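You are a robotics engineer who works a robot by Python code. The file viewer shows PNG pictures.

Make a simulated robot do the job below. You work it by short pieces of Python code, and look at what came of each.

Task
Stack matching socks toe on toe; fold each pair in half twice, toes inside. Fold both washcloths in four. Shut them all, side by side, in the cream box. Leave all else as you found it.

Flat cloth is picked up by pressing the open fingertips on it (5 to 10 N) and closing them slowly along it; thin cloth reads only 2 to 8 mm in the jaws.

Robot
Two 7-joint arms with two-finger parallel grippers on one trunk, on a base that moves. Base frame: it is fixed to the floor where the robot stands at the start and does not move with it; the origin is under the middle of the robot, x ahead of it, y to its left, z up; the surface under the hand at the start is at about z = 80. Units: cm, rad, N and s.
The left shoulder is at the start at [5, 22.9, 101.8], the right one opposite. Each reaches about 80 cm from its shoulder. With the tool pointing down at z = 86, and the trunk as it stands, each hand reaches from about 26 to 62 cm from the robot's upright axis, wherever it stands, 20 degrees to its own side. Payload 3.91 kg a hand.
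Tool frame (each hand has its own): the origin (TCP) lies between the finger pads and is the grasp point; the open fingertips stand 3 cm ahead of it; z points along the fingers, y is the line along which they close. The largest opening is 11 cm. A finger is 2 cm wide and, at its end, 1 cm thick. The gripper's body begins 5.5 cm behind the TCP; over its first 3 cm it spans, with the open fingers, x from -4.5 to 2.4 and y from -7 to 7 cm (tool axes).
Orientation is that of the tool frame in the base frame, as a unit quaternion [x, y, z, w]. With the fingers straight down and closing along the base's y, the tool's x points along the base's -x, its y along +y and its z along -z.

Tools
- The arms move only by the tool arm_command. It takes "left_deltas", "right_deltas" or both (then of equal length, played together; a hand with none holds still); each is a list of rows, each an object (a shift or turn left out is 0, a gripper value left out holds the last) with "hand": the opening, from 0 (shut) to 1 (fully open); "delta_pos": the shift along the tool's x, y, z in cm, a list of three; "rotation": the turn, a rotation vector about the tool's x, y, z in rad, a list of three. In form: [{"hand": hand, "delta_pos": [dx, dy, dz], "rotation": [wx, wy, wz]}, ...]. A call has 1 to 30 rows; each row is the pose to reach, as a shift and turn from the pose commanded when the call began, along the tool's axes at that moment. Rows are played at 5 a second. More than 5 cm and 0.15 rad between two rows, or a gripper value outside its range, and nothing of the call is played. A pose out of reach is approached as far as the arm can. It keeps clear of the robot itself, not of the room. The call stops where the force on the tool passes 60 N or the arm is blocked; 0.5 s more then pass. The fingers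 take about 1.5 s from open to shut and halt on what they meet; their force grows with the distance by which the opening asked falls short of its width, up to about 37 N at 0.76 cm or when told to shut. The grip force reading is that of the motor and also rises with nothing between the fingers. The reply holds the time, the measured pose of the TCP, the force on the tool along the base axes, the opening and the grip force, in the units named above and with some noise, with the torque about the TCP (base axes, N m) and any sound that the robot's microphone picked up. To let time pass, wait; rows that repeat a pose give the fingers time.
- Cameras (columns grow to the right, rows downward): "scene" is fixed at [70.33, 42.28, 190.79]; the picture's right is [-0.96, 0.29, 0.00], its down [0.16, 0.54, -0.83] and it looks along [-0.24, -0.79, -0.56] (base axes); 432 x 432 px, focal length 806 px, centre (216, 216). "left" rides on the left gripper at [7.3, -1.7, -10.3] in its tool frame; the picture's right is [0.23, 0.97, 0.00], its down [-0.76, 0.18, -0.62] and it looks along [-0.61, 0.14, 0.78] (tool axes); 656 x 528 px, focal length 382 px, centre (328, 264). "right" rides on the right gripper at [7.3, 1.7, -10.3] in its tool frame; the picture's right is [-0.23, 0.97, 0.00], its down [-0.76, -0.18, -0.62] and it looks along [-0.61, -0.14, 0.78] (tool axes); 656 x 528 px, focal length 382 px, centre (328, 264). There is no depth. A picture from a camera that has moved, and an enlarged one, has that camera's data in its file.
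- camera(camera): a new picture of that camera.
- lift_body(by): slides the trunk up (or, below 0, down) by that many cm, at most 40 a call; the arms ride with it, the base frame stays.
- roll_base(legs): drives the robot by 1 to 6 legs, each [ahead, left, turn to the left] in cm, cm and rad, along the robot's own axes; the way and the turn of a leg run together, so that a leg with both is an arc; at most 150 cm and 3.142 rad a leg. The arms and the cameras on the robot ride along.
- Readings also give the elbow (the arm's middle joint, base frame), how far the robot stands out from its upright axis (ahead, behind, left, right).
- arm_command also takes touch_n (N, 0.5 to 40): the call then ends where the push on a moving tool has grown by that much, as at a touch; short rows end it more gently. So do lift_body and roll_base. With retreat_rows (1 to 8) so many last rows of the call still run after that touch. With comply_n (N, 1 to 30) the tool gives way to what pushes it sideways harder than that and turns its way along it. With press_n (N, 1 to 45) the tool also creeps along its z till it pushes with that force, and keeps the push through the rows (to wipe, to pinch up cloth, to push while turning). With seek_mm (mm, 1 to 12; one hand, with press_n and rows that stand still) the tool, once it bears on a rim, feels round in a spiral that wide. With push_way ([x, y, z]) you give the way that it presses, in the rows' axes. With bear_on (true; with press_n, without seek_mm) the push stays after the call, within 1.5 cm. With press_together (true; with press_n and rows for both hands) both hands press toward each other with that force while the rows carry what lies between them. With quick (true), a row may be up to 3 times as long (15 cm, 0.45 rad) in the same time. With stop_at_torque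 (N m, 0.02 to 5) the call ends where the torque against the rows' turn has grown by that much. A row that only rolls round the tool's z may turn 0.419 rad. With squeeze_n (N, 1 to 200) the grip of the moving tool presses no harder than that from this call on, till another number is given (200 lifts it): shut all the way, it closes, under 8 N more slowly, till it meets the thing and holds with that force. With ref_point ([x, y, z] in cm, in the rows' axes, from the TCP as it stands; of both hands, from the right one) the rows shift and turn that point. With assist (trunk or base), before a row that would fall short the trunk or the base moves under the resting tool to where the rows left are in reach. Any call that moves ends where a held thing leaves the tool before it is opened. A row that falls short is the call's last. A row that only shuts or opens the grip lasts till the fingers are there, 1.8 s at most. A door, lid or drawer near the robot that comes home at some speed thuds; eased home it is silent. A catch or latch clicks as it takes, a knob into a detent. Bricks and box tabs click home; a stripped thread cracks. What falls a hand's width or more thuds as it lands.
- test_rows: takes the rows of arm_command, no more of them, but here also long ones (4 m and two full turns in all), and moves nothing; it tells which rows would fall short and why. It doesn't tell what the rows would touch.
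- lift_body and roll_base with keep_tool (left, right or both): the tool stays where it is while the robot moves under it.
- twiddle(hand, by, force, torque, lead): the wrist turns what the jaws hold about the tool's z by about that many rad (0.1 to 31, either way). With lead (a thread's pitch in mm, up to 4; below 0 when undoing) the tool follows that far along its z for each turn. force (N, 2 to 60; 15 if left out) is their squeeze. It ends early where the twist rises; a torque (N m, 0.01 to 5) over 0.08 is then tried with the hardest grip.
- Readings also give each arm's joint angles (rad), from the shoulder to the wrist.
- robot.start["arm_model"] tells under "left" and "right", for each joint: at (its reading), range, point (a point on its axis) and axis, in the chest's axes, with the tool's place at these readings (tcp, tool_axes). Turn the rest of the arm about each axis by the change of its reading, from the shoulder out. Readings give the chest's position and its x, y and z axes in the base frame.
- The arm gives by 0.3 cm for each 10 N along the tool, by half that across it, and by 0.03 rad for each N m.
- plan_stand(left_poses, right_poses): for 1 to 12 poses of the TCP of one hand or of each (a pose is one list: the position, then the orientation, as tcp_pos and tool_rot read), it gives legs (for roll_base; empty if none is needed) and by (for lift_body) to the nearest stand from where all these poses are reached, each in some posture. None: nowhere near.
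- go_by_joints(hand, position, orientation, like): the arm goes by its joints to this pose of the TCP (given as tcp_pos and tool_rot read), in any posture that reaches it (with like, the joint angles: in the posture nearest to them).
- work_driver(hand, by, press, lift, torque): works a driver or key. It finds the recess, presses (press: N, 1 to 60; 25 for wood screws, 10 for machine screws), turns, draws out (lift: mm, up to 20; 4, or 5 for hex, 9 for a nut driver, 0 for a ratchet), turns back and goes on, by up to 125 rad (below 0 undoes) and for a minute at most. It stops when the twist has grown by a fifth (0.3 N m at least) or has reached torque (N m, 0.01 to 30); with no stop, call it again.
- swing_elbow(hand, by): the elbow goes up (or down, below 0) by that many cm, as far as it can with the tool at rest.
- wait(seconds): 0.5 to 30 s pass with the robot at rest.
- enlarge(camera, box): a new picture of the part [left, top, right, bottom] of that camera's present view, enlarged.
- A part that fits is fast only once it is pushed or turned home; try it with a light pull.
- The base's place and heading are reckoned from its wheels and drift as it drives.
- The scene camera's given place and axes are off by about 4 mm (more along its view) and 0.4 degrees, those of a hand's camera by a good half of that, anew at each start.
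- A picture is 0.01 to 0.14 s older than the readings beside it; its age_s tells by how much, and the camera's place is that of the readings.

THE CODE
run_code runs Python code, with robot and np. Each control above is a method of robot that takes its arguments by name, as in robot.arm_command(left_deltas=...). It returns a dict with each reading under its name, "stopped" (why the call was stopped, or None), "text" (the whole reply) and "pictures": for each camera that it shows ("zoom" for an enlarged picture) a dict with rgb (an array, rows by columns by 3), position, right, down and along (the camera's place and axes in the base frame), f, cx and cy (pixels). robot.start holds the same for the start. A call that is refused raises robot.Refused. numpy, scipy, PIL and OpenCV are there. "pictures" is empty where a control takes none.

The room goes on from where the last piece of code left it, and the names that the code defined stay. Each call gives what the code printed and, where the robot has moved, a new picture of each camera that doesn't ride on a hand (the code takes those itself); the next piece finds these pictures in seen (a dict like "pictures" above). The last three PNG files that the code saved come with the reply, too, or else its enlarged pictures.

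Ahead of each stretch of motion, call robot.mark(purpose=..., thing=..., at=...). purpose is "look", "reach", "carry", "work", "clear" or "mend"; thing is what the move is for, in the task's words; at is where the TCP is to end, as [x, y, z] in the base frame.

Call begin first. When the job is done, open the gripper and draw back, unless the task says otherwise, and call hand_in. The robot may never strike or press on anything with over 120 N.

Request:
begin()

```text
The code runs in /workdir/runs/start0.
clock: 0.0
left_tcp_pos: [41.34, -6.59, 118.35]
left_tool_rot: [0.001, 1.0, -0.003, 0.003]
left_ft_force: [0.0, 0.0, 0.0]
left_wrist_torque: [0.0, 0.0, 0.0]
left_gripper_width: 11.0
left_grip_force: 0.0
left_joint angles: [2.611, -0.278, -2.3, 0.705, -0.232, 1.868, -2.36]
left_elbow: [21.01, 12.99, 126.51]
right_tcp_pos: [35.89, -37.98, 120.85]
right_tool_rot: [-0.002, 1.0, -0.002, 0.0]
right_ft_force: [0.0, 0.0, 0.0]
right_wrist_torque: [0.0, 0.0, 0.0]
right_gripper_width: 11.0
right_grip_force: 0.1
right_joint angles: [-0.122, 2.438, 0.534, 1.285, -0.75, 2.012, -2.934]
right_elbow: [9.71, -42.2, 125.79]
trunk travel left (down, up): [-23.8, 26.5]
robot x, y, heading: [-0.05, -0.21, 0.002]
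stands out: [46.0, 30.0, 30.0, 49.0]
chest position: [-0.01, -0.0, 101.83]
chest axes: [[1.0, 0.0, 0.0], [0.0, 1.0, 0.0], [0.0, 0.0, 1.0]]
at 0 s; pictures: scene
```

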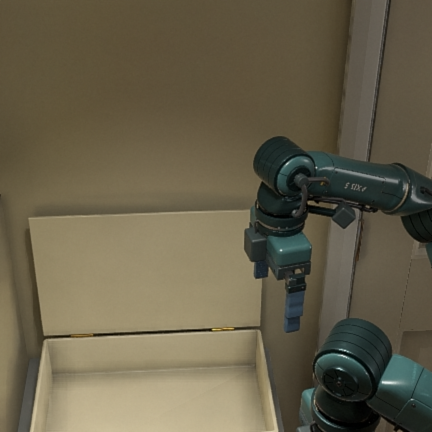

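```python
from PIL import Image
import numpy as np
print(robot.start.keys())
def save(p,name,scale=1):
    im=Image.fromarray(p['rgb'])
    if scale!=1: im=im.resize((int(im.width*scale),int(im.height*scale)),Image.LANCZOS)
    im.save(name)
P={}
for c in ['scene','left','right']:
    r=robot.camera(camera=c)
    p=r['pictures'][c];P[c]=p
    print(c,{k:v for k,v in p.items() if k!='rgb'})
    save(p,c+'.png',2 if c=='scene' else 1.5)
print(robot.start['arm_model'])
print(r.keys())
```

```text
dict_keys(['stopped', 'text', 'clock', 'left_tcp_pos', 'left_tool_rot', 'left_ft_force', 'left_wrist_torque', 'left_gripper_width', 'left_grip_force', 'left_joint angles', 'left_elbow', 'right_tcp_pos', 'right_tool_rot', 'right_ft_force', 'right_wrist_torque', 'right_gripper_width', 'right_grip_force', 'right_joint angles', 'right_elbow', 'trunk travel left (down, up)', 'robot x, y, heading', 'stands out', 'chest position', 'chest axes', 'pictures', 'arm_model'])
scene {'position': array([ 70.33,  42.28, 190.79]), 'right': array([-0.9558,  0.2939,  0.    ]), 'down': array([ 0.1647,  0.5355, -0.8283]), 'along': array([-0.2435, -0.7917, -0.5602]), 'f': 806.1, 'cx': 216.0, 'cy': 216.0, 'age_s': 0.059}
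left {'position': array([ 33.95,  -8.18, 128.58]), 'right': array([-0.2242,  0.9745, -0.0062]), 'down': array([0.7595, 0.1787, 0.6255]), 'along': array([ 0.6106,  0.1356, -0.7802]), 'f': 382.5, 'cx': 328.0, 'cy': 264.0, 'age_s': 0.029}
right {'position': array([ 28.58, -36.32, 131.17]), 'right': array([ 0.2247,  0.9745, -0.0038]), 'down': array([ 0.7628, -0.1734,  0.6229]), 'along': array([ 0.6063, -0.1429, -0.7823]), 'f': 382.5, 'cx': 328.0, 'cy': 264.0, 'age_s': 0.039}
{'left': {'at': [2.61066, -0.27803, -2.29999, 0.70476, -0.23248, 1.86715, -2.35986], 'range': [[-1.15192, 2.96706], [-0.40143, 2.56563], [-2.56563, 2.56563], [0.03491, 2.51327], [-2.86234, 2.86234], [-2.00713, 2.00713], [-3.00197, 3.00197]], 'point': [[5.0, 16.46, 0.0], [5.0, 22.9, 0.0], [9.53, 20.35, 7.71], [21.04, 12.96, 24.68], [27.44, 7.23, 29.4], [41.23, -6.51, 35.5], [41.26, -6.54, 30.0]], 'axis': [[0.0, -1.0, 0.0], [-0.8623, 0.0, 0.5064], [-0.4869, 0.2744, -0.8292], [0.7356, 0.6407, -0.22], [-0.676, 0.6736, -0.2988], [0.7059, 0.7083, 0.0], [-0.005, 0.0051, 1.0]], 'slides': [False, False, False, False, False, False, False], 'tcp': [41.32, -6.61, 16.5], 'tool_axes': [[-1.0, 0.0018, -0.005], [0.0019, 1.0, -0.005], [0.005, -0.0051, -1.0]]}, 'right': {'at': [-0.1227, 2.43805, 0.53425, 1.28526, -0.75049, 2.01202, -2.93477], 'range': [[-1.15192, 2.96706], [-0.40143, 2.56563], [-2.56563, 2.56563], [0.03491, 2.51327], [-2.86234, 2.86234], [-2.00713, 2.00713], [-3.00197, 3.00197]], 'point': [[5.0, -16.46, 0.0], [5.0, -22.9, 0.0], [5.87, -28.92, 7.04], [9.68, -42.18, 23.91], [17.85, -41.81, 29.32], [35.89, -37.93, 38.01], [35.89, -37.94, 32.51]], 'axis': [[0.0, -1.0, 0.0], [-0.9925, 0.0, 0.1223], [0.0933, -0.6469, 0.7569], [-0.4373, 0.6563, 0.6149], [0.8845, 0.1904, 0.4259], [-0.209, 0.9779, -0.0031], [-0.0006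, -0.0033, -1.0]], 'slides': [False, False, False, False, False, False, False], 'tcp': [35.88, -37.99, 19.01], 'tool_axes': [[-1.0, -0.0036, 0.0006], [-0.0036, 1.0, -0.0033], [-0.0006, -0.0033, -1.0]]}}
dict_keys(['stopped', 'text', 'taken', 'pictures'])
at 0 s; pictures: scene.png, left.png, right.png
```

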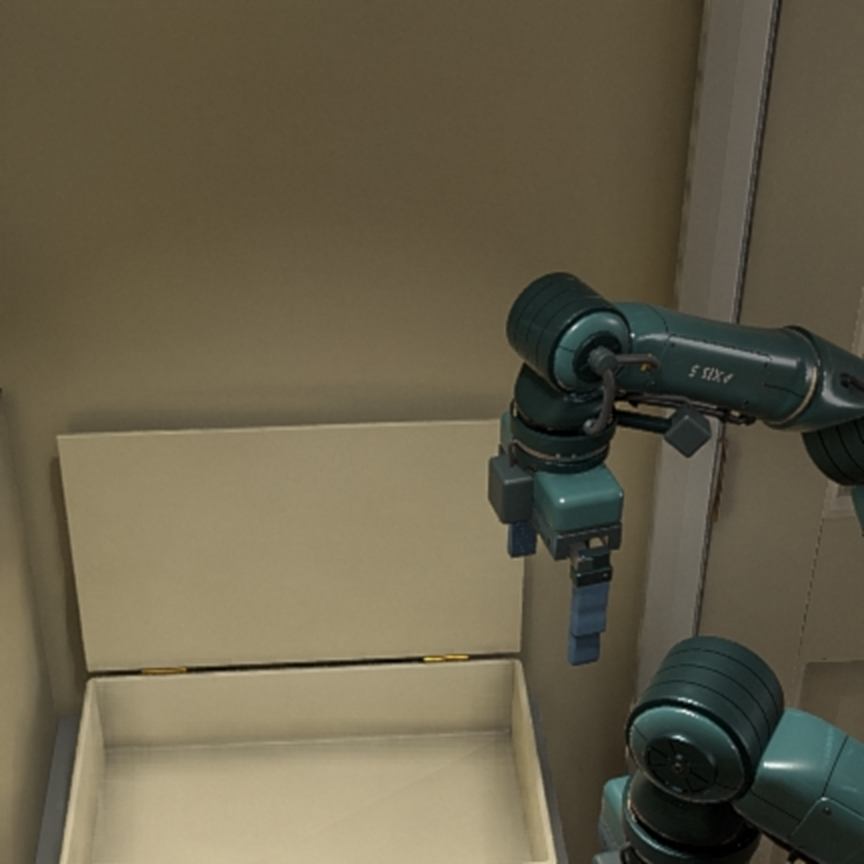

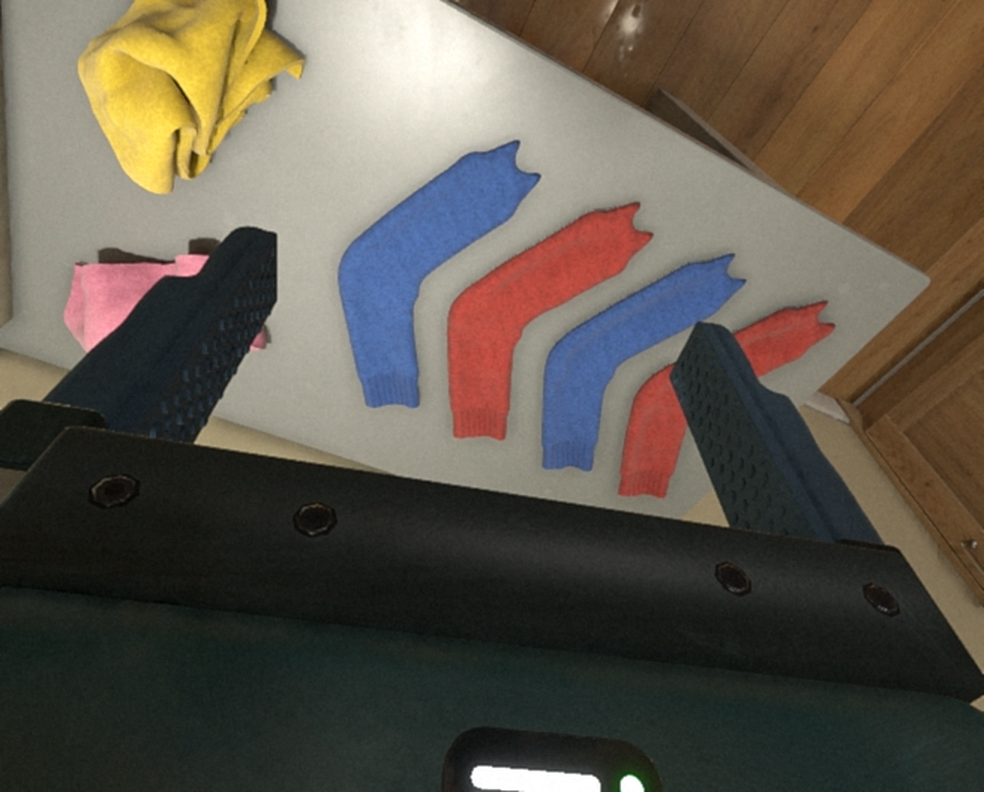

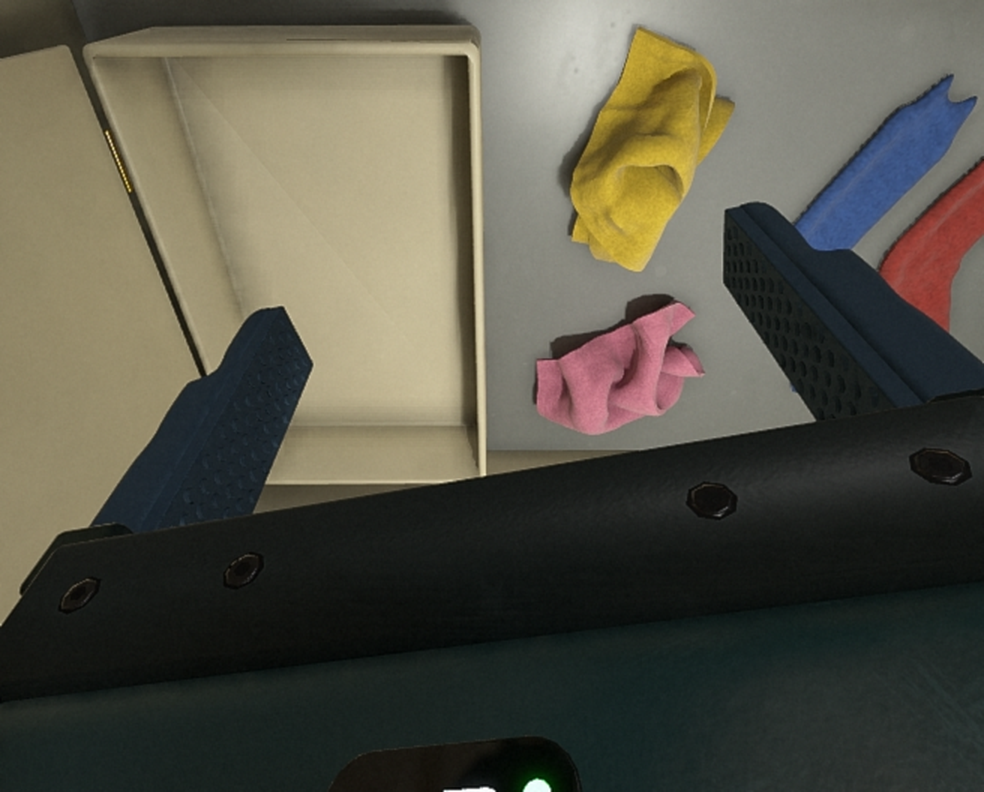

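```python
import cv2
from scipy.spatial.transform import Rotation as R
def proj(p,X):
    X=np.asarray(X,float)-p['position']
    z=X@p['along']
    return np.stack([p['cx']+p['f']*(X@p['right'])/z,p['cy']+p['f']*(X@p['down'])/z],-1)
def ray(p,u,v):
    d=p['along']+p['right']*(u-p['cx'])/p['f']+p['down']*(v-p['cy'])/p['f']
    return d/np.linalg.norm(d)
def bp(p,u,v,z=80):
    d=ray(p,u,v);t=(z-p['position'][2])/d[2]
    return p['position']+t*d
def tri(obs):
    A=np.zeros((3,3));b=np.zeros(3)
    for p,u,v in obs:
        d=ray(p,u,v);M=np.eye(3)-np.outer(d,d);A+=M;b+=M@p['position']
    X=np.linalg.solve(A,b)
    return X,[np.round(proj(p,X)-[u,v],1) for p,u,v in obs]
def ortho(p,x0=15,x1=85,y0=-75,y1=45,z=80,s=10,grid=5,name=None):
    # up = +x, left = +y
    xs=x1-(np.arange(int((x1-x0)*s))+.5)/s; ys=y1-(np.arange(int((y1-y0)*s))+.5)/s
    X=np.stack([*np.meshgrid(xs,ys,indexing='ij'),np.full((len(xs),len(ys)),z)],-1)
    uv=proj(p,X).astype(np.float32)
    behind=((X-p['position'])@p['along'])<=0.1
    uv[behind]=-10
    im=cv2.remap(p['rgb'],uv[...,0]-.5,uv[...,1]-.5,cv2.INTER_CUBIC)
    raw=im.copy()
    if grid:
        ov=im.copy()
        for x in range(int(np.ceil(x0/grid))*grid,int(x1)+1,grid):
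            r=int((x1-x)*s);cv2.line(ov,(0,r),(im.shape[1],r),(255,255,255),1)
        for y in range(int(np.ceil(y0/grid))*grid,int(y1)+1,grid):
            c=int((y1-y)*s);cv2.line(ov,(c,0),(c,im.shape[0]),(255,255,255),1)
        im=cv2.addWeighted(ov,.3,im,.7,0)
        for x in range(int(np.ceil(x0/grid))*grid,int(x1)+1,grid):
            r=int((x1-x)*s);cv2.putText(im,str(x),(2,r-2),0,.45,(0,255,255),1)
        for y in range(int(np.ceil(y0/grid))*grid,int(y1)+1,grid):
            c=int((y1-y)*s);cv2.putText(im,str(y),(c+2,12),0,.45,(0,255,255),1)
    if name: Image.fromarray(im).save(name)
    return raw
ortho(P['left'],10,80,-50,50,name='ol.png',s=11)
ortho(P['right'],10,80,-80,20,name='or.png',s=11)
```

```text
at 0 s; pictures: ol.png, or.png
```

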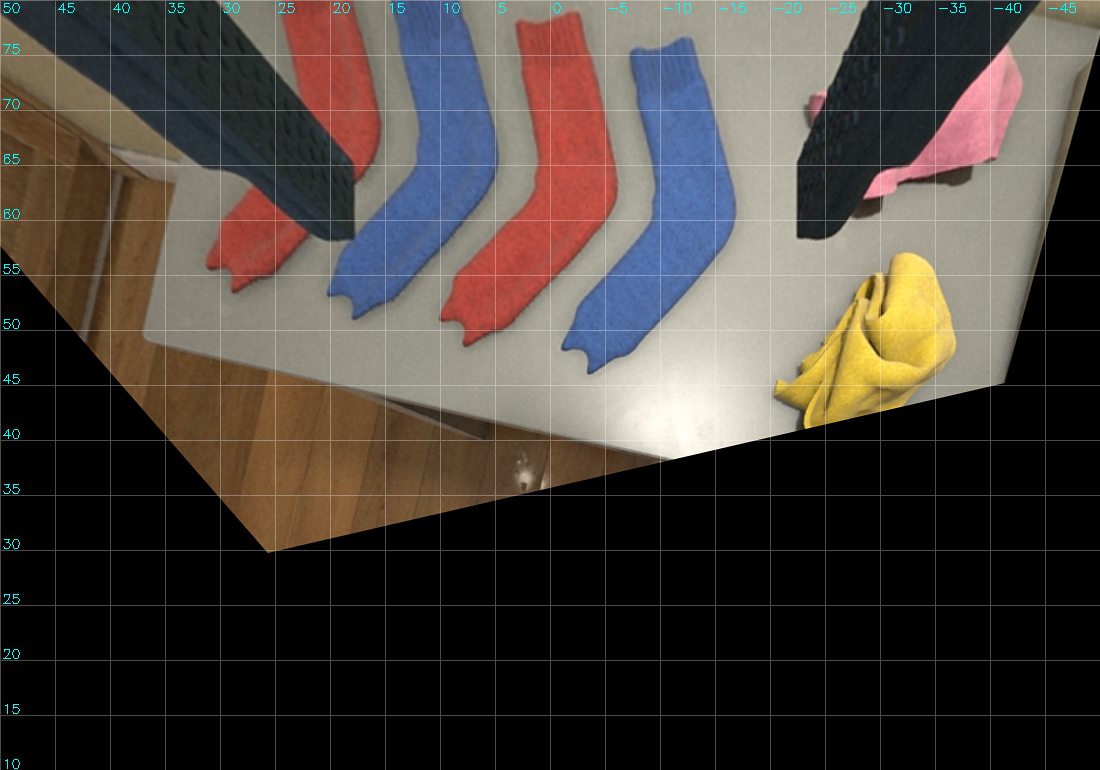

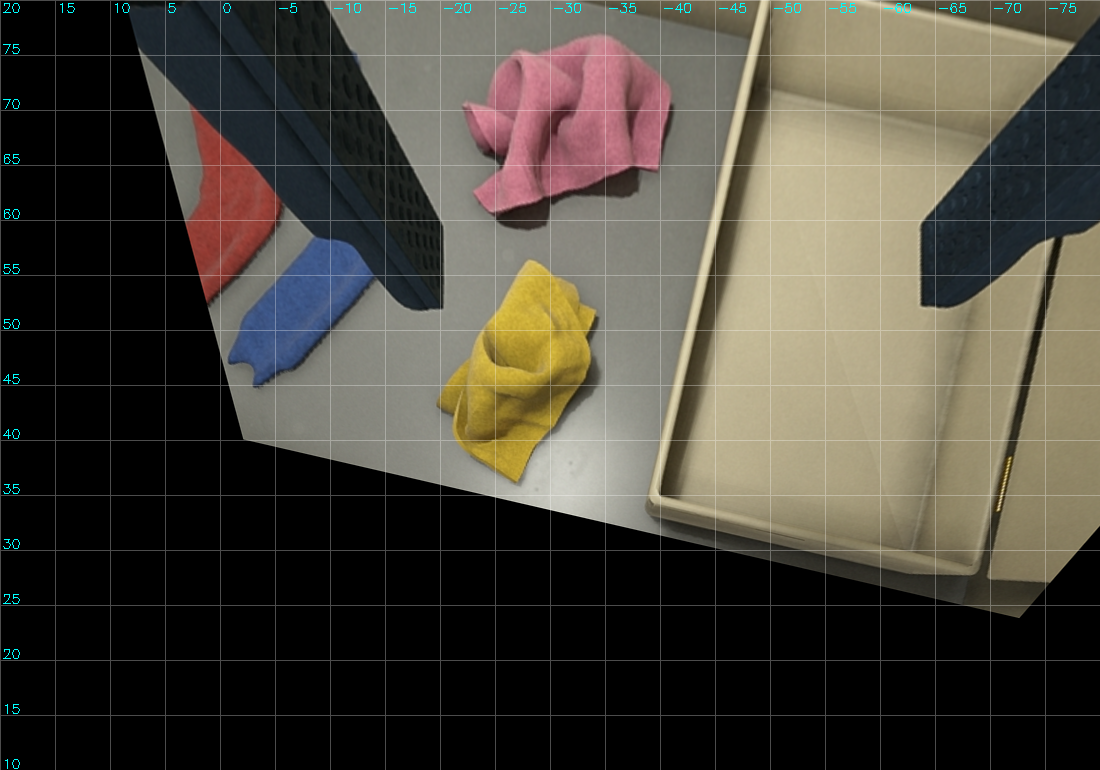

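```python
def zoom(c,box,name):
    r=robot.enlarge(camera=c,box=box);p=r['pictures']['zoom'];save(p,name);return p
z1=zoom('right',[330,0,530,200],'z1.png')
z2=zoom('right',[340,170,490,320],'z2.png')
z3=zoom('left',[210,70,570,360],'z3.png')
print(z1['rgb'].shape,z1['f'],z1['cx'],z1['cy'])
```

```text
(528, 656, 3) 1009.9 58.7 697.0
at 0 s; pictures: z1.png, z2.png, z3.png
```

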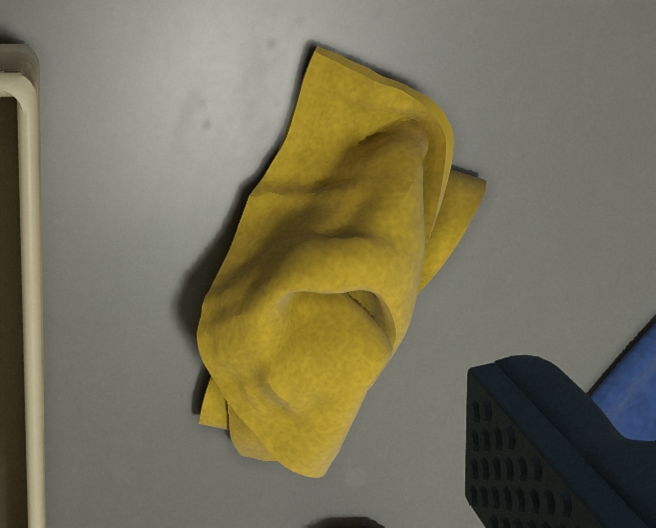

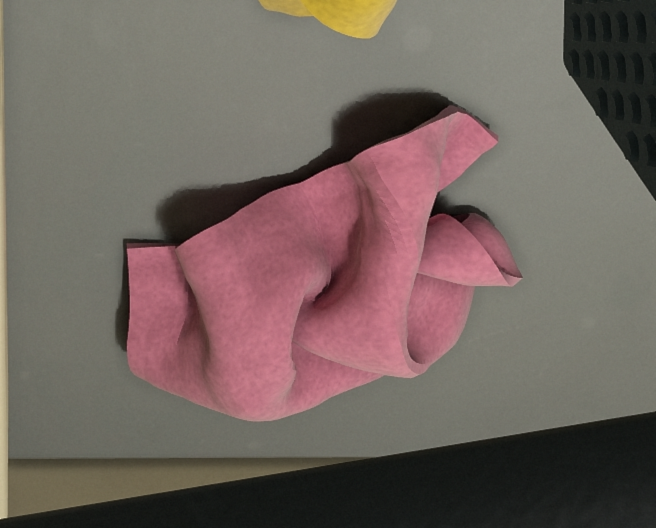

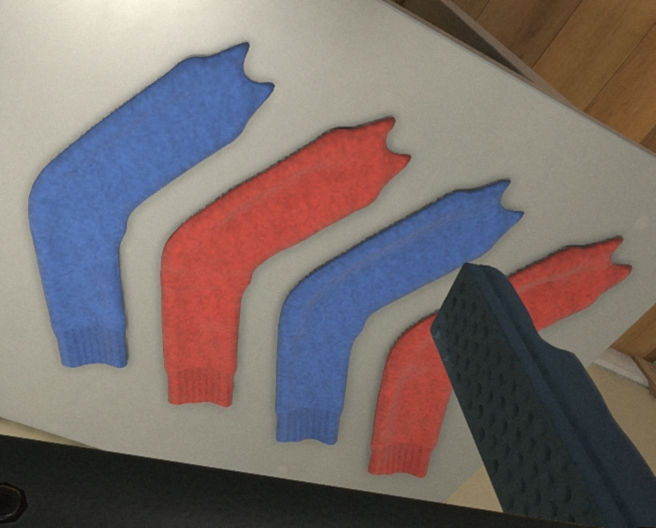

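```python
z4=zoom('left',[30,0,230,160],'z4.png')
z5=zoom('left',[290,70,400,160],'z5.png')
z6=zoom('right',[556,20,656,100],'z6.png')
```

```text
at 0 s; pictures: z4.png, z5.png, z6.png
```

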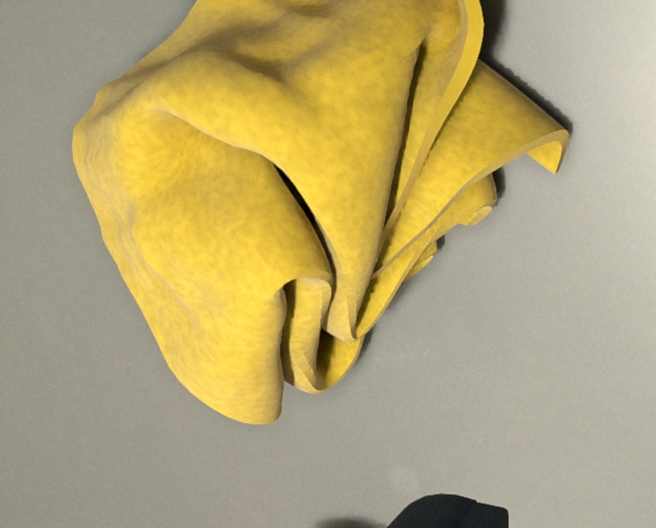

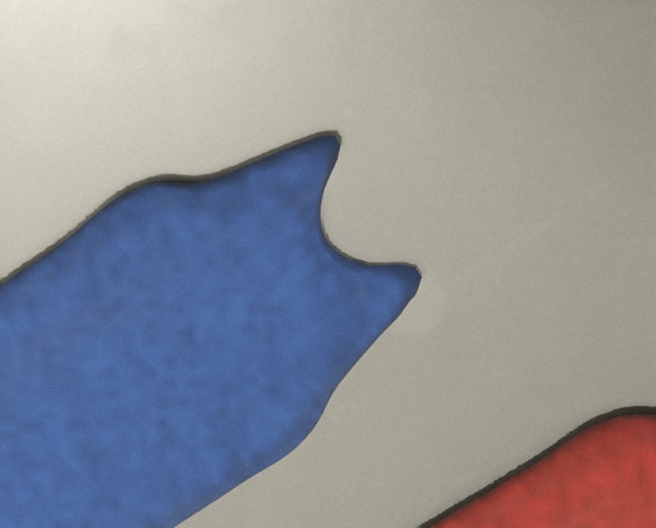

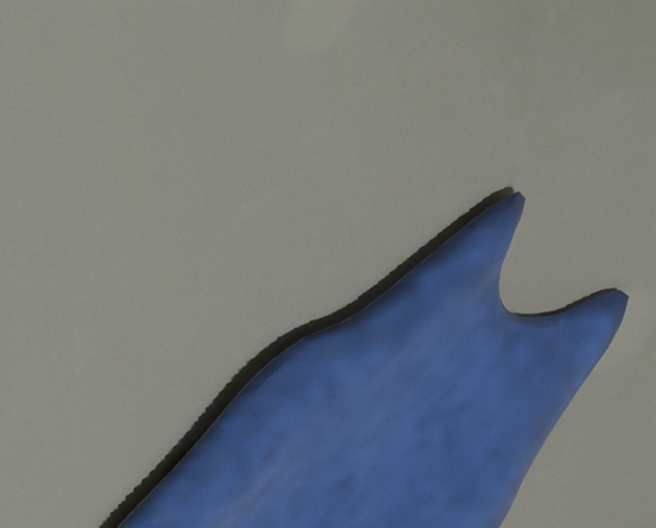

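```python
z7=zoom('left',[400,20,656,300],'z7.png')
z8=zoom('scene',[0,190,300,432],'z8.png')
z9=zoom('right',[0,0,400,330],'z9.png')
```

```text
at 0 s; pictures: z7.png, z8.png, z9.png
```

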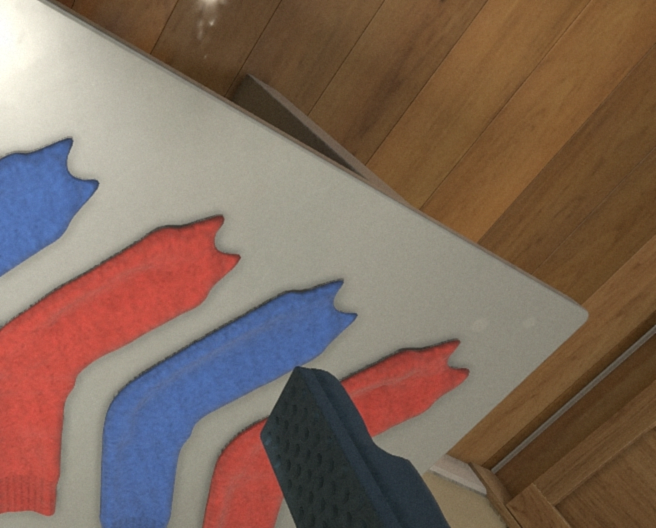

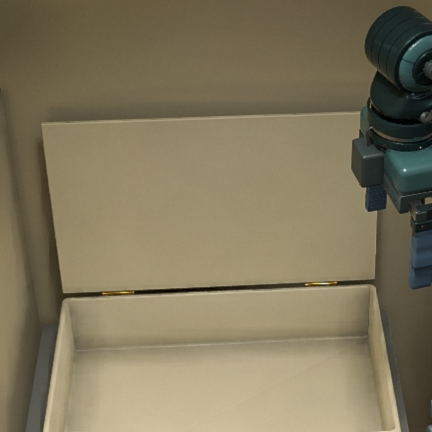

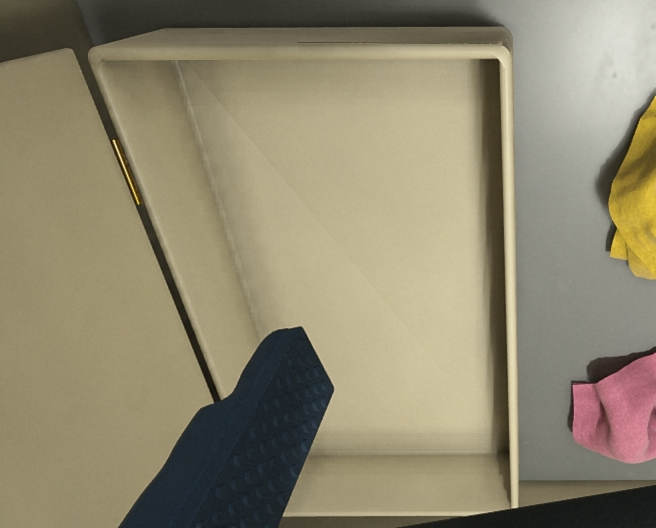

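```python
np.set_printoptions(precision=2,suppress=True,linewidth=150)
print('tip1',tri([(z5,338,135),(z6,521,194)]))
print('tip2',tri([(z5,420,272),(z6,627,294)]))
print('spot',tri([(z4,404,478),(z1,357,478)]))
print('ycorner',tri([(z4,568,135),(z1,486,181)]))
print('pink c',tri([(P['left'],75/1.5,266/1.5),(z2,128,247)]))
print('box back near rim',tri([(z8,376,285),(z9,90,49)]))
print('box back near floor',tri([(z8,368,336),(z9,177,61)]))
print('lid near bottom',tri([(z8,375,279),(z9,72,48)]))
print('hinge a',tri([(z8,337,283),(z9,114,139)]))
print('hinge b',tri([(z8,305,284.5),(z9,139,205)]))
```

```text
tip1 (array([45.15, -3.44, 80.6 ]), [array([ 10.3, -29.1]), array([-7.7, 35.9])])
tip2 (array([47.37, -1.09, 80.55]), [array([ 10.3, -28.4]), array([-7.2, 35.5])])
spot (array([ 57.21, -26.21,  80.3 ]), [array([  2.7, -12. ]), array([0.4, 8.7])])
ycorner (array([ 43.41, -20.02,  80.92]), [array([  3.9, -19.9]), array([-1. , 14.8])])
pink c (array([ 64.5 , -39.75,  80.96]), [array([ 0.9, -4.1]), array([ 1.4, 12.2])])
box back near rim (array([ 28.16, -64.49,  87.  ]), [array([2.8, 1.8]), array([-2.4,  6.8])])
box back near floor (array([ 29.91, -62.9 ,  80.  ]), [array([0.7, 0.4]), array([-0.5,  1.5])])
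lid near bottom (array([ 27.87, -65.59,  87.  ]), [array([3., 2.]), array([-2.7,  7.3])])
hinge a (array([ 33.04, -66.32,  87.04]), [array([2.2, 2. ]), array([-2.9,  5. ])])
hinge b (array([ 37.27, -67.2 ,  87.18]), [array([1.6, 1.7]), array([-2.5,  3.4])])
at 0 s; pictures: none, as the robot has not moved
```

```python
a=bp(z7,45,0);b=bp(z7,585,308);print(a,b,np.degrees(np.arctan2(a[0]-b[0],b[1]-a[1])))
c=bp(z2,10,458);d=bp(z2,375,457);print(c,d,np.degrees(np.arctan2(c[0]-d[0],d[1]-c[1])))
TH=np.arctan2(a[0]-b[0],b[1]-a[1])
U=np.array([np.cos(TH),np.sin(TH),0]);V=np.array([-np.sin(TH),np.cos(TH),0]);Z=np.array([0,0,1.])
def uv(X): X=np.asarray(X);return np.array([X@U,X@V,X[2]])
print('near',uv(a),uv(b),'far',uv(c),uv(d), 'left edge',uv(bp(z7,590,316)),uv(bp(z7,425,472)))
for n,(p,u,v,z) in dict(rimFN=(z9,511,45,87),rimBN=(z9,90,47,87),rimFF=(z9,518,510,87),inFN=(z9,499,60,87),inBN=(z9,103,62,87),floorFF=(z9,503,455,80.4),floorBN=(z9,177,61,80.4),outFN=(z9,512,29,80),rimBF=(z8,62,298,87),rimBN2=(z8,376,285,87),floorBF=(z8,76,350,80.4),leg=(z7,247,73,0),leg2=(z7,229,98,0)).items():
    print(n,uv(bp(p,u,v,z)))
# lid top: assume same u as hinge corners
for (u,v),uu in [((42,124),uv(bp(z8,62,298,87))[0])]:
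    d=ray(z8,u,v);t=(uu-z8['position']@U)/(d@U);print('lid top far',uv(z8['position']+t*d))
for vv in [-57,-58,-60,-62]:
    for (u,v) in [(42,124),(360,112)]:
        d=ray(z8,u,v);t=(vv-z8['position']@V)/(d@V);print(vv,uv(z8['position']+t*d))
```

```text
[39.05 -6.87 80.  ] [48.8 36.2 80. ] -12.75577663279813
[ 76.42 -48.19  80.  ] [ 80.58 -29.51  80.  ] -12.557743939694896
near [39.61  1.92 80.  ] [39.61 46.08 80.  ] far [ 85.17 -30.13  80.  ] [ 85.1  -10.99  80.  ] left edge [39.9  46.97 80.  ] [56.54 47.06 80.  ]
rimFN [ 41.21 -30.16  87.  ]
rimBN [ 41.23 -56.32  87.  ]
rimFF [ 82.72 -30.18  87.  ]
inFN [ 42.02 -30.93  87.  ]
inBN [ 42.04 -55.86  87.  ]
floorFF [ 80.93 -31.9   80.4 ]
floorBN [ 42.92 -54.47  80.4 ]
outFN [ 41.09 -30.24  80.  ]
rimBF [ 83.1  -57.68  87.  ]
rimBN2 [ 42.01 -57.07  87.  ]
floorBF [ 81.77 -54.76  80.4 ]
leg [42.2  39.23  0.  ]
leg2 [46.47 38.78  0.  ]
lid top far [ 83.1  -62.36 111.23]
-57 [ 82.02 -57.   114.81]
-57 [ 44.8  -57.   114.62]
-58 [ 82.22 -58.   114.14]
-58 [ 44.67 -58.   113.95]
-60 [ 82.62 -60.   112.81]
-60 [ 44.42 -60.   112.61]
-62 [ 83.02 -62.   111.47]
-62 [ 44.17 -62.   111.27]
at 0 s; pictures: none, as the robot has not moved
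```

```python
def W(u,v,z): return U*u+V*v+Z*z
def T(p):
    q=dict(p)
    for k in ['position','right','down','along']: q[k]=uv(p[k])
    return q
def top(p,u0=35,u1=88,v0=-32,v1=50,z=80.3,s=13,name='top.png',grid=5):
    return ortho(T(p),u0,u1,v0,v1,z,s,grid,name)
top(P['left'])
AM=robot.start['arm_model']
def fk(side,q):
    m=AM[side];Rm=np.eye(3);t=np.zeros(3);pts=[];axs=[]
    for i in range(7):
        a=np.array(m['axis'][i]);a=a/np.linalg.norm(a);p=np.array(m['point'][i])
        pts.append(Rm@p+t);axs.append(Rm@a)
        Ri=R.from_rotvec(a*(q[i]-m['at'][i])).as_matrix()
        t=Rm@(p-Ri@p)+t;Rm=Rm@Ri
    return Rm@np.array(m['tcp'])+t,Rm@np.array(m['tool_axes']).T,np.array(pts),np.array(axs)
for s in ['left','right']:
    p,Rm,pts,axs=fk(s,np.zeros(7));print(s,p,'\n',Rm,'\n',pts,'\n',axs)
print(robot.start['text'])
```

```text
left [  4.98  22.91 -80.  ] 
 [[-1.  0. -0.]
 [-0.  1.  0.]
 [ 0.  0. -1.]] 
 [[  5.    16.46   0.  ]
 [  5.    22.9    0.  ]
 [  5.    22.9   -9.3 ]
 [  7.    22.9  -31.  ]
 [  5.    22.91 -40.6 ]
 [  5.    22.9  -61.  ]
 [  4.99  22.91 -66.5 ]] 
 [[ 0. -1.  0.]
 [ 1.  0. -0.]
 [ 0. -0.  1.]
 [ 0. -1.  0.]
 [ 0. -0.  1.]
 [-0. -1. -0.]
 [ 0. -0.  1.]]
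right [  5.   -22.91 -80.  ] 
 [[-1.  0.  0.]
 [ 0.  1. -0.]
 [-0. -0. -1.]] 
 [[  5.   -16.46   0.  ]
 [  5.   -22.9    0.  ]
 [  5.   -22.9   -9.3 ]
 [  7.   -22.9  -31.  ]
 [  5.01 -22.9  -40.61]
 [  5.01 -22.9  -61.  ]
 [  5.   -22.91 -66.5 ]] 
 [[ 0. -1.  0.]
 [-1.  0. -0.]
 [ 0. -0. -1.]
 [-0. -1.  0.]
 [ 0. -0. -1.]
 [ 0. -1.  0.]
 [ 0. -0. -1.]]
clock: 0.0
left_tcp_pos: [41.34, -6.59, 118.35]
left_tool_rot: [0.001, 1.0, -0.003, 0.003]
left_ft_force: [0.0, 0.0, 0.0]
left_wrist_torque: [0.0, 0.0, 0.0]
left_gripper_width: 11.0
left_grip_force: 0.0
left_joint angles: [2.611, -0.278, -2.3, 0.705, -0.232, 1.868, -2.36]
left_elbow: [21.01, 12.99, 126.51]
right_tcp_pos: [35.89, -37.98, 120.85]
right_tool_rot: [-0.002, 1.0, -0.002, 0.0]
right_ft_force: [0.0, 0.0, 0.0]
right_wrist_torque: [0.0, 0.0, 0.0]
right_gripper_width: 11.0
right_grip_force: 0.1
right_joint angles: [-0.122, 2.438, 0.534, 1.285, -0.75, 2.012, -2.934]
right_elbow: [9.71, -42.2, 125.79]
trunk travel left (down, up): [-23.8, 26.5]
robot x, y, heading: [-0.05, -0.21, 0.002]
stands out: [46.0, 30.0, 30.0, 49.0]
chest position: [-0.01, -0.0, 101.83]
chest axes: [[1.0, 0.0, 0.0], [0.0, 1.0, 0.0], [0.0, 0.0, 1.0]]
at 0 s; pictures: top.png
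```

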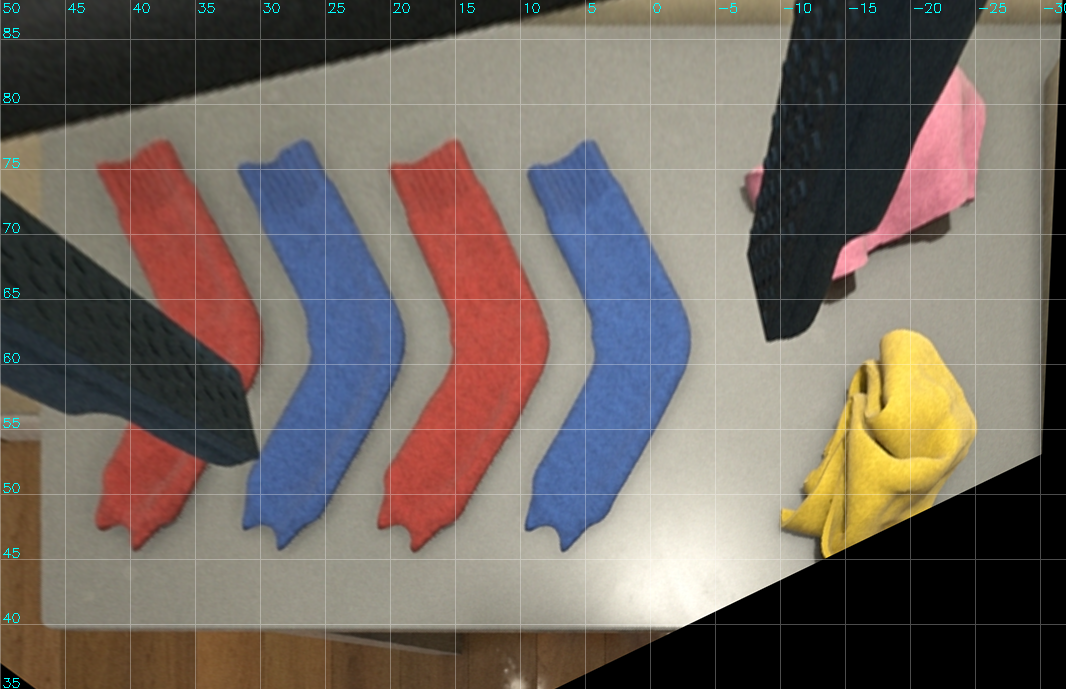

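```python
from scipy.spatial.transform import Slerp
R0=np.diag([-1.,1,-1])
RT=R.from_rotvec([0,0,TH]).as_matrix()
def ori(yaw,lean=0,ldir=0):
    """table frame; yaw deg: way the camera looks; fingers lean by `lean` deg toward heading ldir"""
    a=np.radians(ldir);ax=np.array([np.sin(a),-np.cos(a),0])
    return R.from_rotvec(ax*np.radians(lean)).as_matrix()@R.from_rotvec([0,0,np.radians(yaw)]).as_matrix()@R0
S=dict(robot.start)
def upd(r,show=True):
    for k,v in r.items():
        if k not in('pictures',): S[k]=v
    if show: st()
    return r
def pose(s):
    return uv(np.array(S[s+'_tcp_pos'])),RT.T@R.from_quat(S[s+'_tool_rot']).as_matrix()
def tip(s):
    p,Rm=pose(s);return p+3*Rm[:,2]
def st():
    print('t',S['clock'],'stopped',S['stopped'])
    for s in['left','right']:
        p,Rm=pose(s);print(' ',s,'tcp',p,'tip',tip(s),'z',Rm[:,2],'y',Rm[:,1],'F',uv(np.array(S[s+'_ft_force'])),'w',S[s+'_gripper_width'],'g',S[s+'_grip_force'],'\n      q',np.array(S[s+'_joint angles']),'elb',uv(np.array(S[s+'_elbow'])))
def base():
    x,y,h=S['robot x, y, heading'];return uv(np.array([x,y,0]))[:2],np.degrees(h-TH)
def mark(purpose,thing,at): robot.mark(purpose=purpose,thing=thing,at=[float(x) for x in np.round(W(*at),1)])
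def torows(s,seq):
    p0,R0_=pose(s);rows=[]
    for p,Rm,w in seq:
        d={'delta_pos':[float(x) for x in R0_.T@(np.array(p)-p0)],'rotation':[float(x) for x in R.from_matrix(R0_.T@Rm).as_rotvec()]}
        if w is not None: d['hand']=float(np.clip(w/11,0,1))
        rows.append(d)
    return rows
def dense(s,wps,n,ease=True):
    """wps: list of (p,R,w) for the fingertip point; smooth path, n rows; returns TCP poses"""
    from scipy.interpolate import PchipInterpolator
    p0,Rc=pose(s);ps=[tip(s)];Rs=[Rc];ws=[None]
    for w in wps:
        ps.append(np.array(w[0],float) if w[0] is not None else ps[-1]);Rs.append(w[1] if len(w)>1 and w[1] is not None else Rs[-1]);ws.append(w[2] if len(w)>2 else None)
    ps=np.array(ps)
    L=[max(np.linalg.norm(ps[i+1]-ps[i]),30*R.from_matrix(Rs[i].T@Rs[i+1]).magnitude(),1e-3) for i in range(len(wps))]
    t=np.r_[0,np.cumsum(L)]/sum(L)
    f=PchipInterpolator(t,ps);sl=Slerp(t,R.from_matrix(Rs))
    x=np.arange(1,n+1)/n
    if ease: x=.6*x+.4*(1-np.cos(np.pi*x))/2
    x=np.clip(x,0,t[-1]);out=[]
    for xi in x:
        Rm=sl(xi).as_matrix();k=min(np.searchsorted(t,xi-1e-9),len(t)-1)
        out.append((f(xi)-3*Rm[:,2],Rm,ws[k]))
    return out
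def steps(s,seq):
    p,Rm=pose(s);a=b=0
    for q,Q,w in seq:
        a=max(a,np.linalg.norm(q-p));b=max(b,R.from_matrix(Rm.T@Q).magnitude());p,Rm=q,Q
    return a,b
def plan(left=None,right=None,step=3.5,rstep=.135,nmin=2,ease=True):
    H={k:v for k,v in dict(left=left,right=right).items() if v is not None}
    for n in range(nmin,61):
        D={s:dense(s,w,n,ease) for s,w in H.items()}
        if all(steps(s,d)[0]<=step and steps(s,d)[1]<=rstep for s,d in D.items()): break
    return D
def test(D):
    n=len(next(iter(D.values())));idx=np.unique(np.round(np.linspace(0,n-1,min(n,30))).astype(int))
    r=robot.test_rows(**{s+'_deltas':torows(s,[d[i] for i in idx]) for s,d in D.items()});print(n,'rows;',r['text'][:900]);return r
def play(D,show=True,**kw):
    n=len(next(iter(D.values())));k=int(np.ceil(n/30));m=int(np.ceil(n/k))
    for i in range(0,n,m):
        r=robot.arm_command(**{s+'_deltas':torows(s,d[i:i+m]) for s,d in D.items()},**kw);upd(r,False)
        if r['stopped']: break
    if show: st()
    return r
def go(left=None,right=None,step=3.5,rstep=.135,nmin=2,show=True,ease=True,**kw):
    return play(plan(left,right,step,rstep,nmin,ease),show,**kw)
st();print(base())
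D=plan(left=[([45,8,108],ori(115),5.5)],right=[([36,-16,108],ori(-118),5.5)])
r=test(D);print(r.keys())
```

```text
t 0.0 stopped None
  left tcp [ 41.77   2.7  118.35] tip [ 41.8    2.69 115.35] z [ 0.01 -0.   -1.  ] y [-0.22  0.98 -0.01] F [0. 0. 0.] w 11.0 g 0.0 
      q [ 2.61 -0.28 -2.3   0.7  -0.23  1.87 -2.36] elb [ 17.62  17.31 126.51]
  right tcp [ 43.39 -29.12 120.85] tip [ 43.39 -29.13 117.85] z [ 0. -0. -1.] y [-0.22  0.97 -0.  ] F [0. 0. 0.] w 11.0 g 0.1 
      q [-0.12  2.44  0.53  1.28 -0.75  2.01 -2.93] elb [ 18.79 -39.01 125.79]
(array([-0.  , -0.22]), np.float64(12.870368191824292))
21 rows; every row is in reach
dict_keys(['stopped', 'text', 'every row is in reach', 'pictures'])
at 0 s; pictures: scene
```

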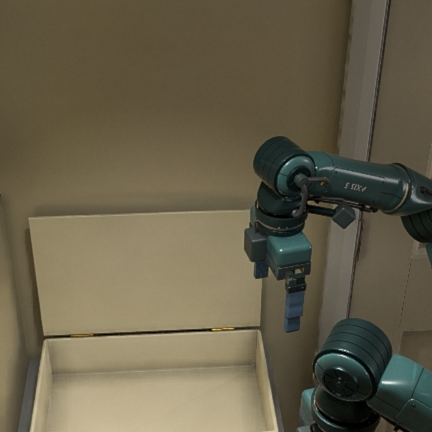

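```python
D=plan(left=[([55,14,106],ori(125),5.5)],right=[([36,-4,104],ori(-108),5.5)])
r=test(D)
if r.get('every row is in reach') or 'every row is in reach' in r['text']:
    mark('reach','blue sock',[55,14,109])
    r=play(D);print(r['text']);print(r['pictures'].keys())
def look(*cs,scale=1.4):
    out=[]
    for c in cs:
        p=robot.camera(camera=c)['pictures'][c];P[c]=p;HIST.append((c,p,dict(S)));save(p,c+'.png',scale);out.append(p)
    return out
HIST=[('left',P['left'],dict(robot.start)),('right',P['right'],dict(robot.start))]
look('left','right')
```

```text
20 rows; left hand would fall short: row 19, 20 (row 19: joint 6 at its end (1 is at the shoulder); short by 0.8 cm and 0.07 rad; the last pose is in reach with the trunk moved by 5.0 cm; with assist the robot looks for a place from which the rows are in reach)
at 0 s; pictures: scene, left.png, right.png
```

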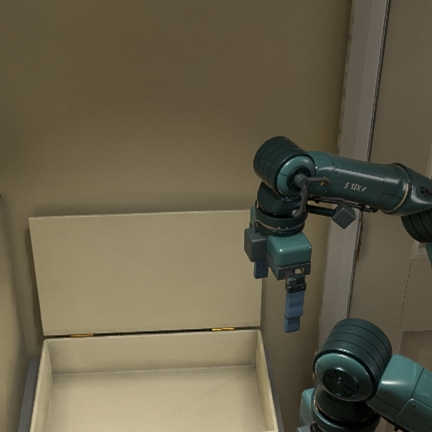

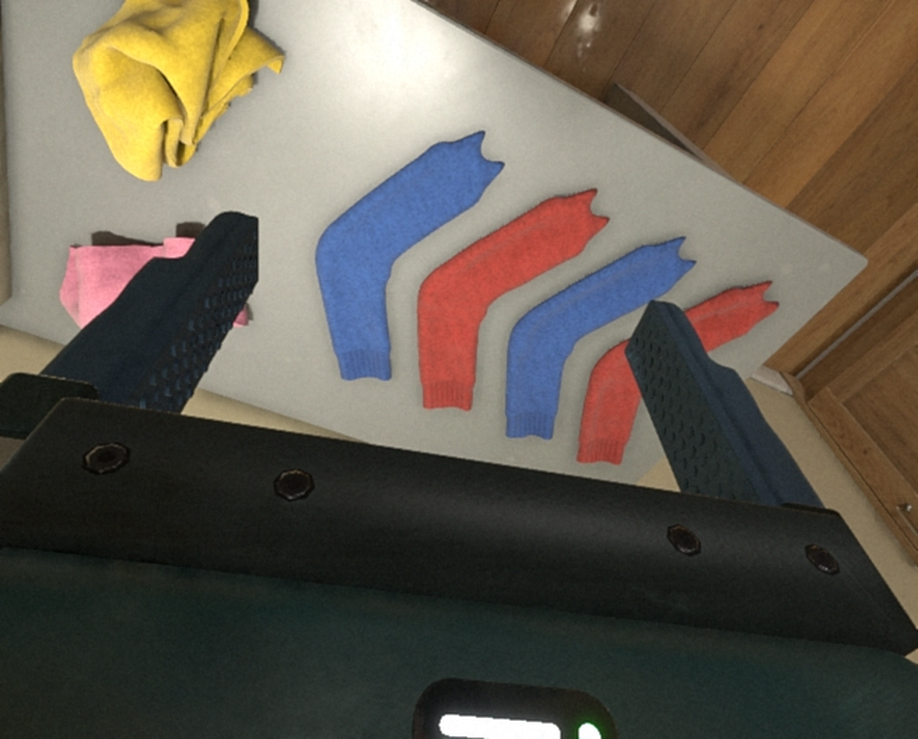

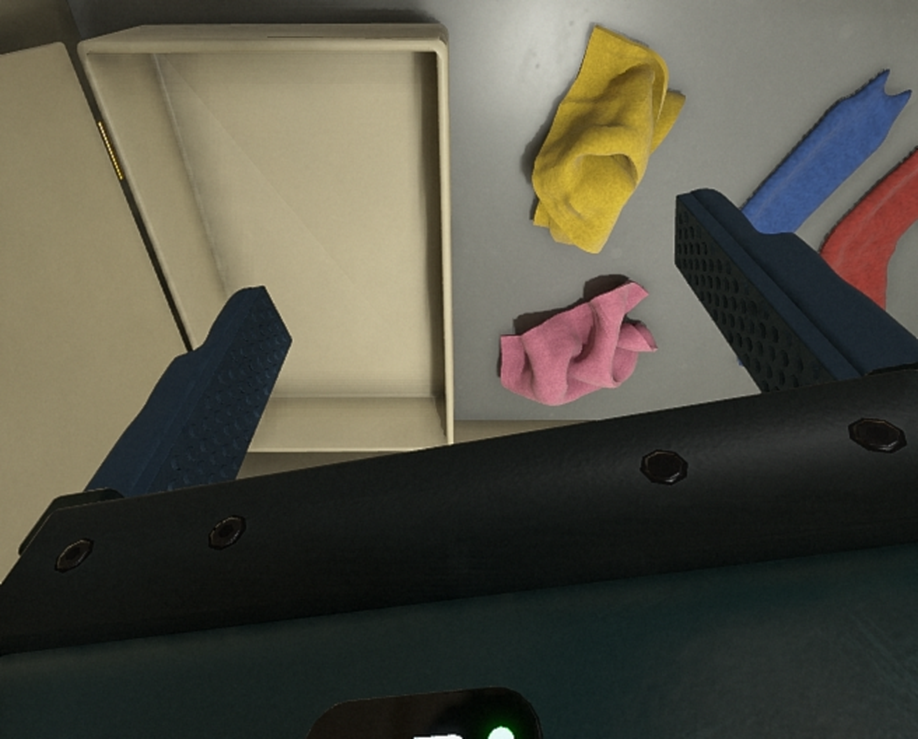

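```python
def ok(D):
    r=test(D);return 'every row is in reach' in r['text']
D=plan(left=[([55,14,100],ori(125),5.5)],right=[([36,-4,102],ori(-108),5.5)])
if ok(D):
    mark('reach','blue sock',[55,14,103])
    r=play(D);print(r['text']);print(r['pictures'].keys())
    look('left','right')
```

```text
20 rows; every row is in reach
t 4.6 stopped None
  left tcp [ 55.02  13.97 103.  ] tip [ 55.02  13.98 100.  ] z [-0.  0. -1.] y [-0.82 -0.57  0.  ] F [-0.16  0.27  0.6 ] w 5.48 g 0.0 
      q [ 2.13 -0.14 -2.21  0.59 -0.69  1.69 -0.59] elb [ 26.97  23.54 116.88]
  right tcp [ 35.94  -3.99 104.99] tip [ 35.94  -3.99 101.99] z [ 0.  0. -1.] y [ 0.95 -0.31  0.  ] F [ 0.05  0.22 -0.1 ] w 5.46 g 0.1 
      q [-0.56  2.56  1.14  1.92 -0.75  1.51  0.09] elb [ 27.98 -33.04 124.2 ]
clock: 4.6
left_tcp_pos: [56.75, 1.48, 103.0]
left_tool_rot: [0.83, -0.558, -0.001, 0.0]
left_ft_force: [-0.1, 0.3, 0.6]
left_wrist_torque: [-0.02, -0.01, 0.0]
left_gripper_width: 5.48
left_grip_force: 0.0
left_joint angles: [2.126, -0.14, -2.213, 0.588, -0.695, 1.691, -0.59]
left_elbow: [31.5, 17.0, 116.88]
right_tcp_pos: [34.17, -11.83, 104.99]
right_tool_rot: [0.87, 0.494, 0.001, 0.0]
right_ft_force: [0.1, 0.2, -0.1]
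right_wrist_torque: [-0.03, 0.01, 0.0]
right_gripper_width: 5.46
right_grip_force: 0.1
right_joint angles: [-0.562, 2.56, 1.141, 1.922, -0.749, 1.515, 0.094]
right_elbow: [20.0, -38.4, 124.2]
left joints allow a turn about the tool's z of: [2.443, -3.665]
right joints allow a turn about the tool's z of: [2.793, -3.316]
trunk travel left (down, up): [-23.8, 26.5]
robot x, y, heading: [-0.05, -0.21, 0.002]
stands out: [63.0, 30.0, 30.0, 45.0]
chest position: [-0.01, -0.0, 101.84]
chest axes: [[1.0, 0.0, 0.0001], [0.0, 1.0, 0.0], [-0.0001, 0.0, 1.0]]
dict_keys([])
at 5 s; pictures: scene, left.png, right.png
```

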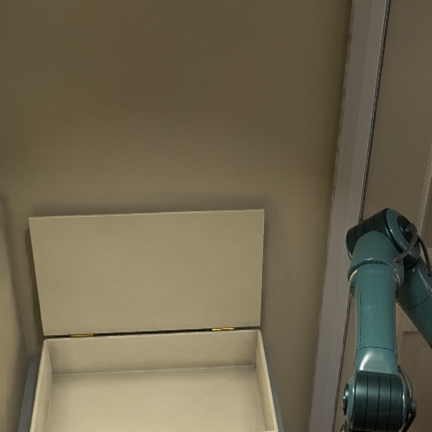

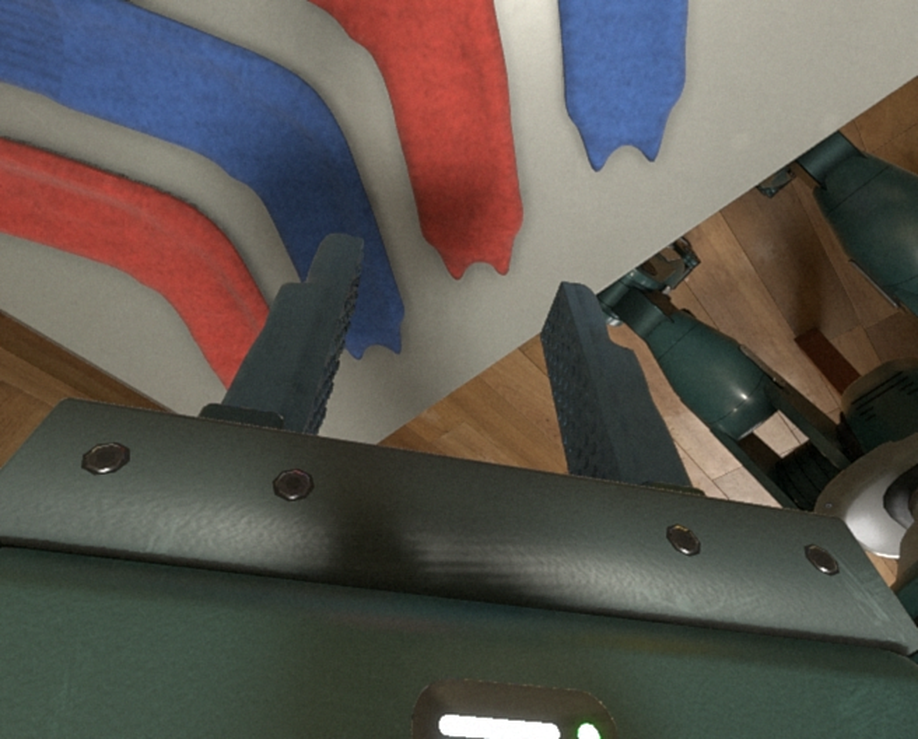

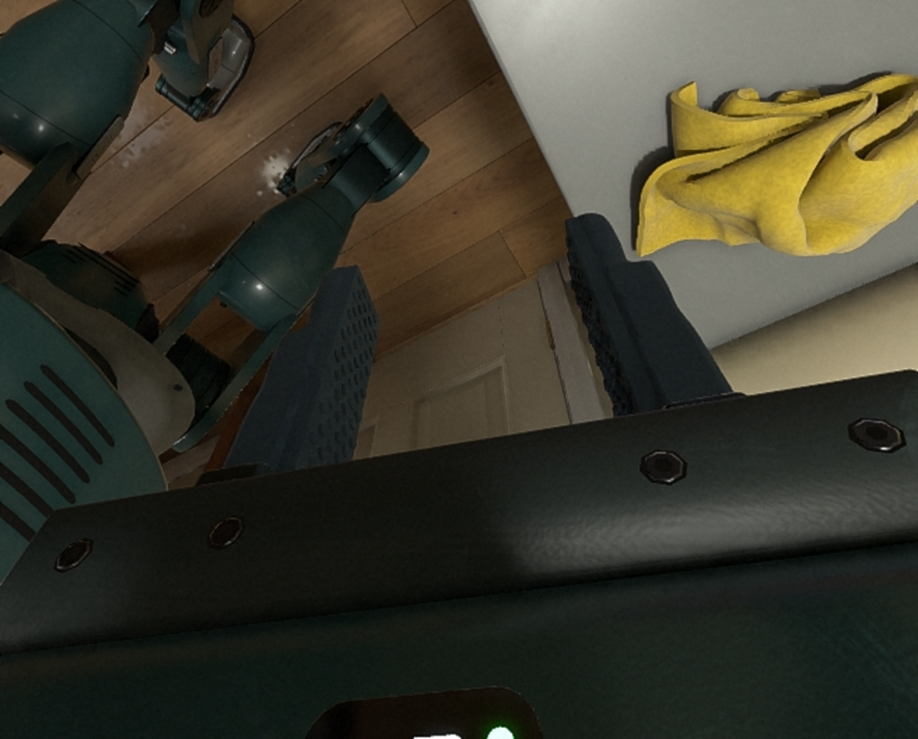

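```python
L,Rr=P['left'],P['right']
def t2(a,b,k=1.4): 
    X,e=tri([(L,a[0]/k,a[1]/k),(Rr,b[0]/k,b[1]/k)]);return X,uv(X),e
print('r knee',t2((822,160),(365,185)))
print('r foot heel',t2((770,192),(285,188)))
print('l foot heel',t2((690,245),(205,115)))
print('l hip ',t2((762,395),(20,150)))
for z in [0,20,30,40,50,60]:
    print(z,'r knee front',bp(Rr,425/1.4,150/1.4,z),bp(Rr,382/1.4,97/1.4,z),'l foot',bp(Rr,252/1.4,40/1.4,z))
za=zoom('right',[0,0,340,270],'z1.png')
zb=zoom('left',[400,60,656,330],'z2.png')
top(L,35,85,-5,50,name='top.png')
```

```text
r knee (array([ 15.01, -13.94,  49.51]), array([ 17.72, -10.28,  49.51]), [array([ 7.5, -6. ]), array([-5.3, -5.5])])
r foot heel (array([-13.76,  -9.25,   5.5 ]), array([-11.38, -12.06,   5.5 ]), [array([ 2., -2.]), array([-2. , -1.7])])
l foot heel (array([-21.16,  10.87, -11.83]), array([-23.04,   5.93, -11.83]), [array([-0.5,  0.5]), array([0.8, 0.5])])
l hip  (array([-9.65, 14.27, 50.92]), array([-12.56,  11.78,  50.92]), [array([-2.5,  4.2]), array([8.3, 2.9])])
0 r knee front [ 11.14 -25.68   0.  ] [ 12.31 -12.91   0.  ] l foot [ 2.31 10.05  0.  ]
20 r knee front [ 16.03 -22.35  20.  ] [ 17.  -11.8  20. ] l foot [ 8.73  7.19 20.  ]
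30 r knee front [ 18.48 -20.69  30.  ] [ 19.35 -11.24  30.  ] l foot [11.95  5.75 30.  ]
40 r knee front [ 20.93 -19.02  40.  ] [ 21.69 -10.68  40.  ] l foot [15.16  4.32 40.  ]
50 r knee front [ 23.37 -17.36  50.  ] [ 24.04 -10.13  50.  ] l foot [18.37  2.88 50.  ]
60 r knee front [ 25.82 -15.7   60.  ] [26.38 -9.57 60.  ] l foot [21.58  1.45 60.  ]
at 5 s; pictures: z1.png, z2.png, top.png
```

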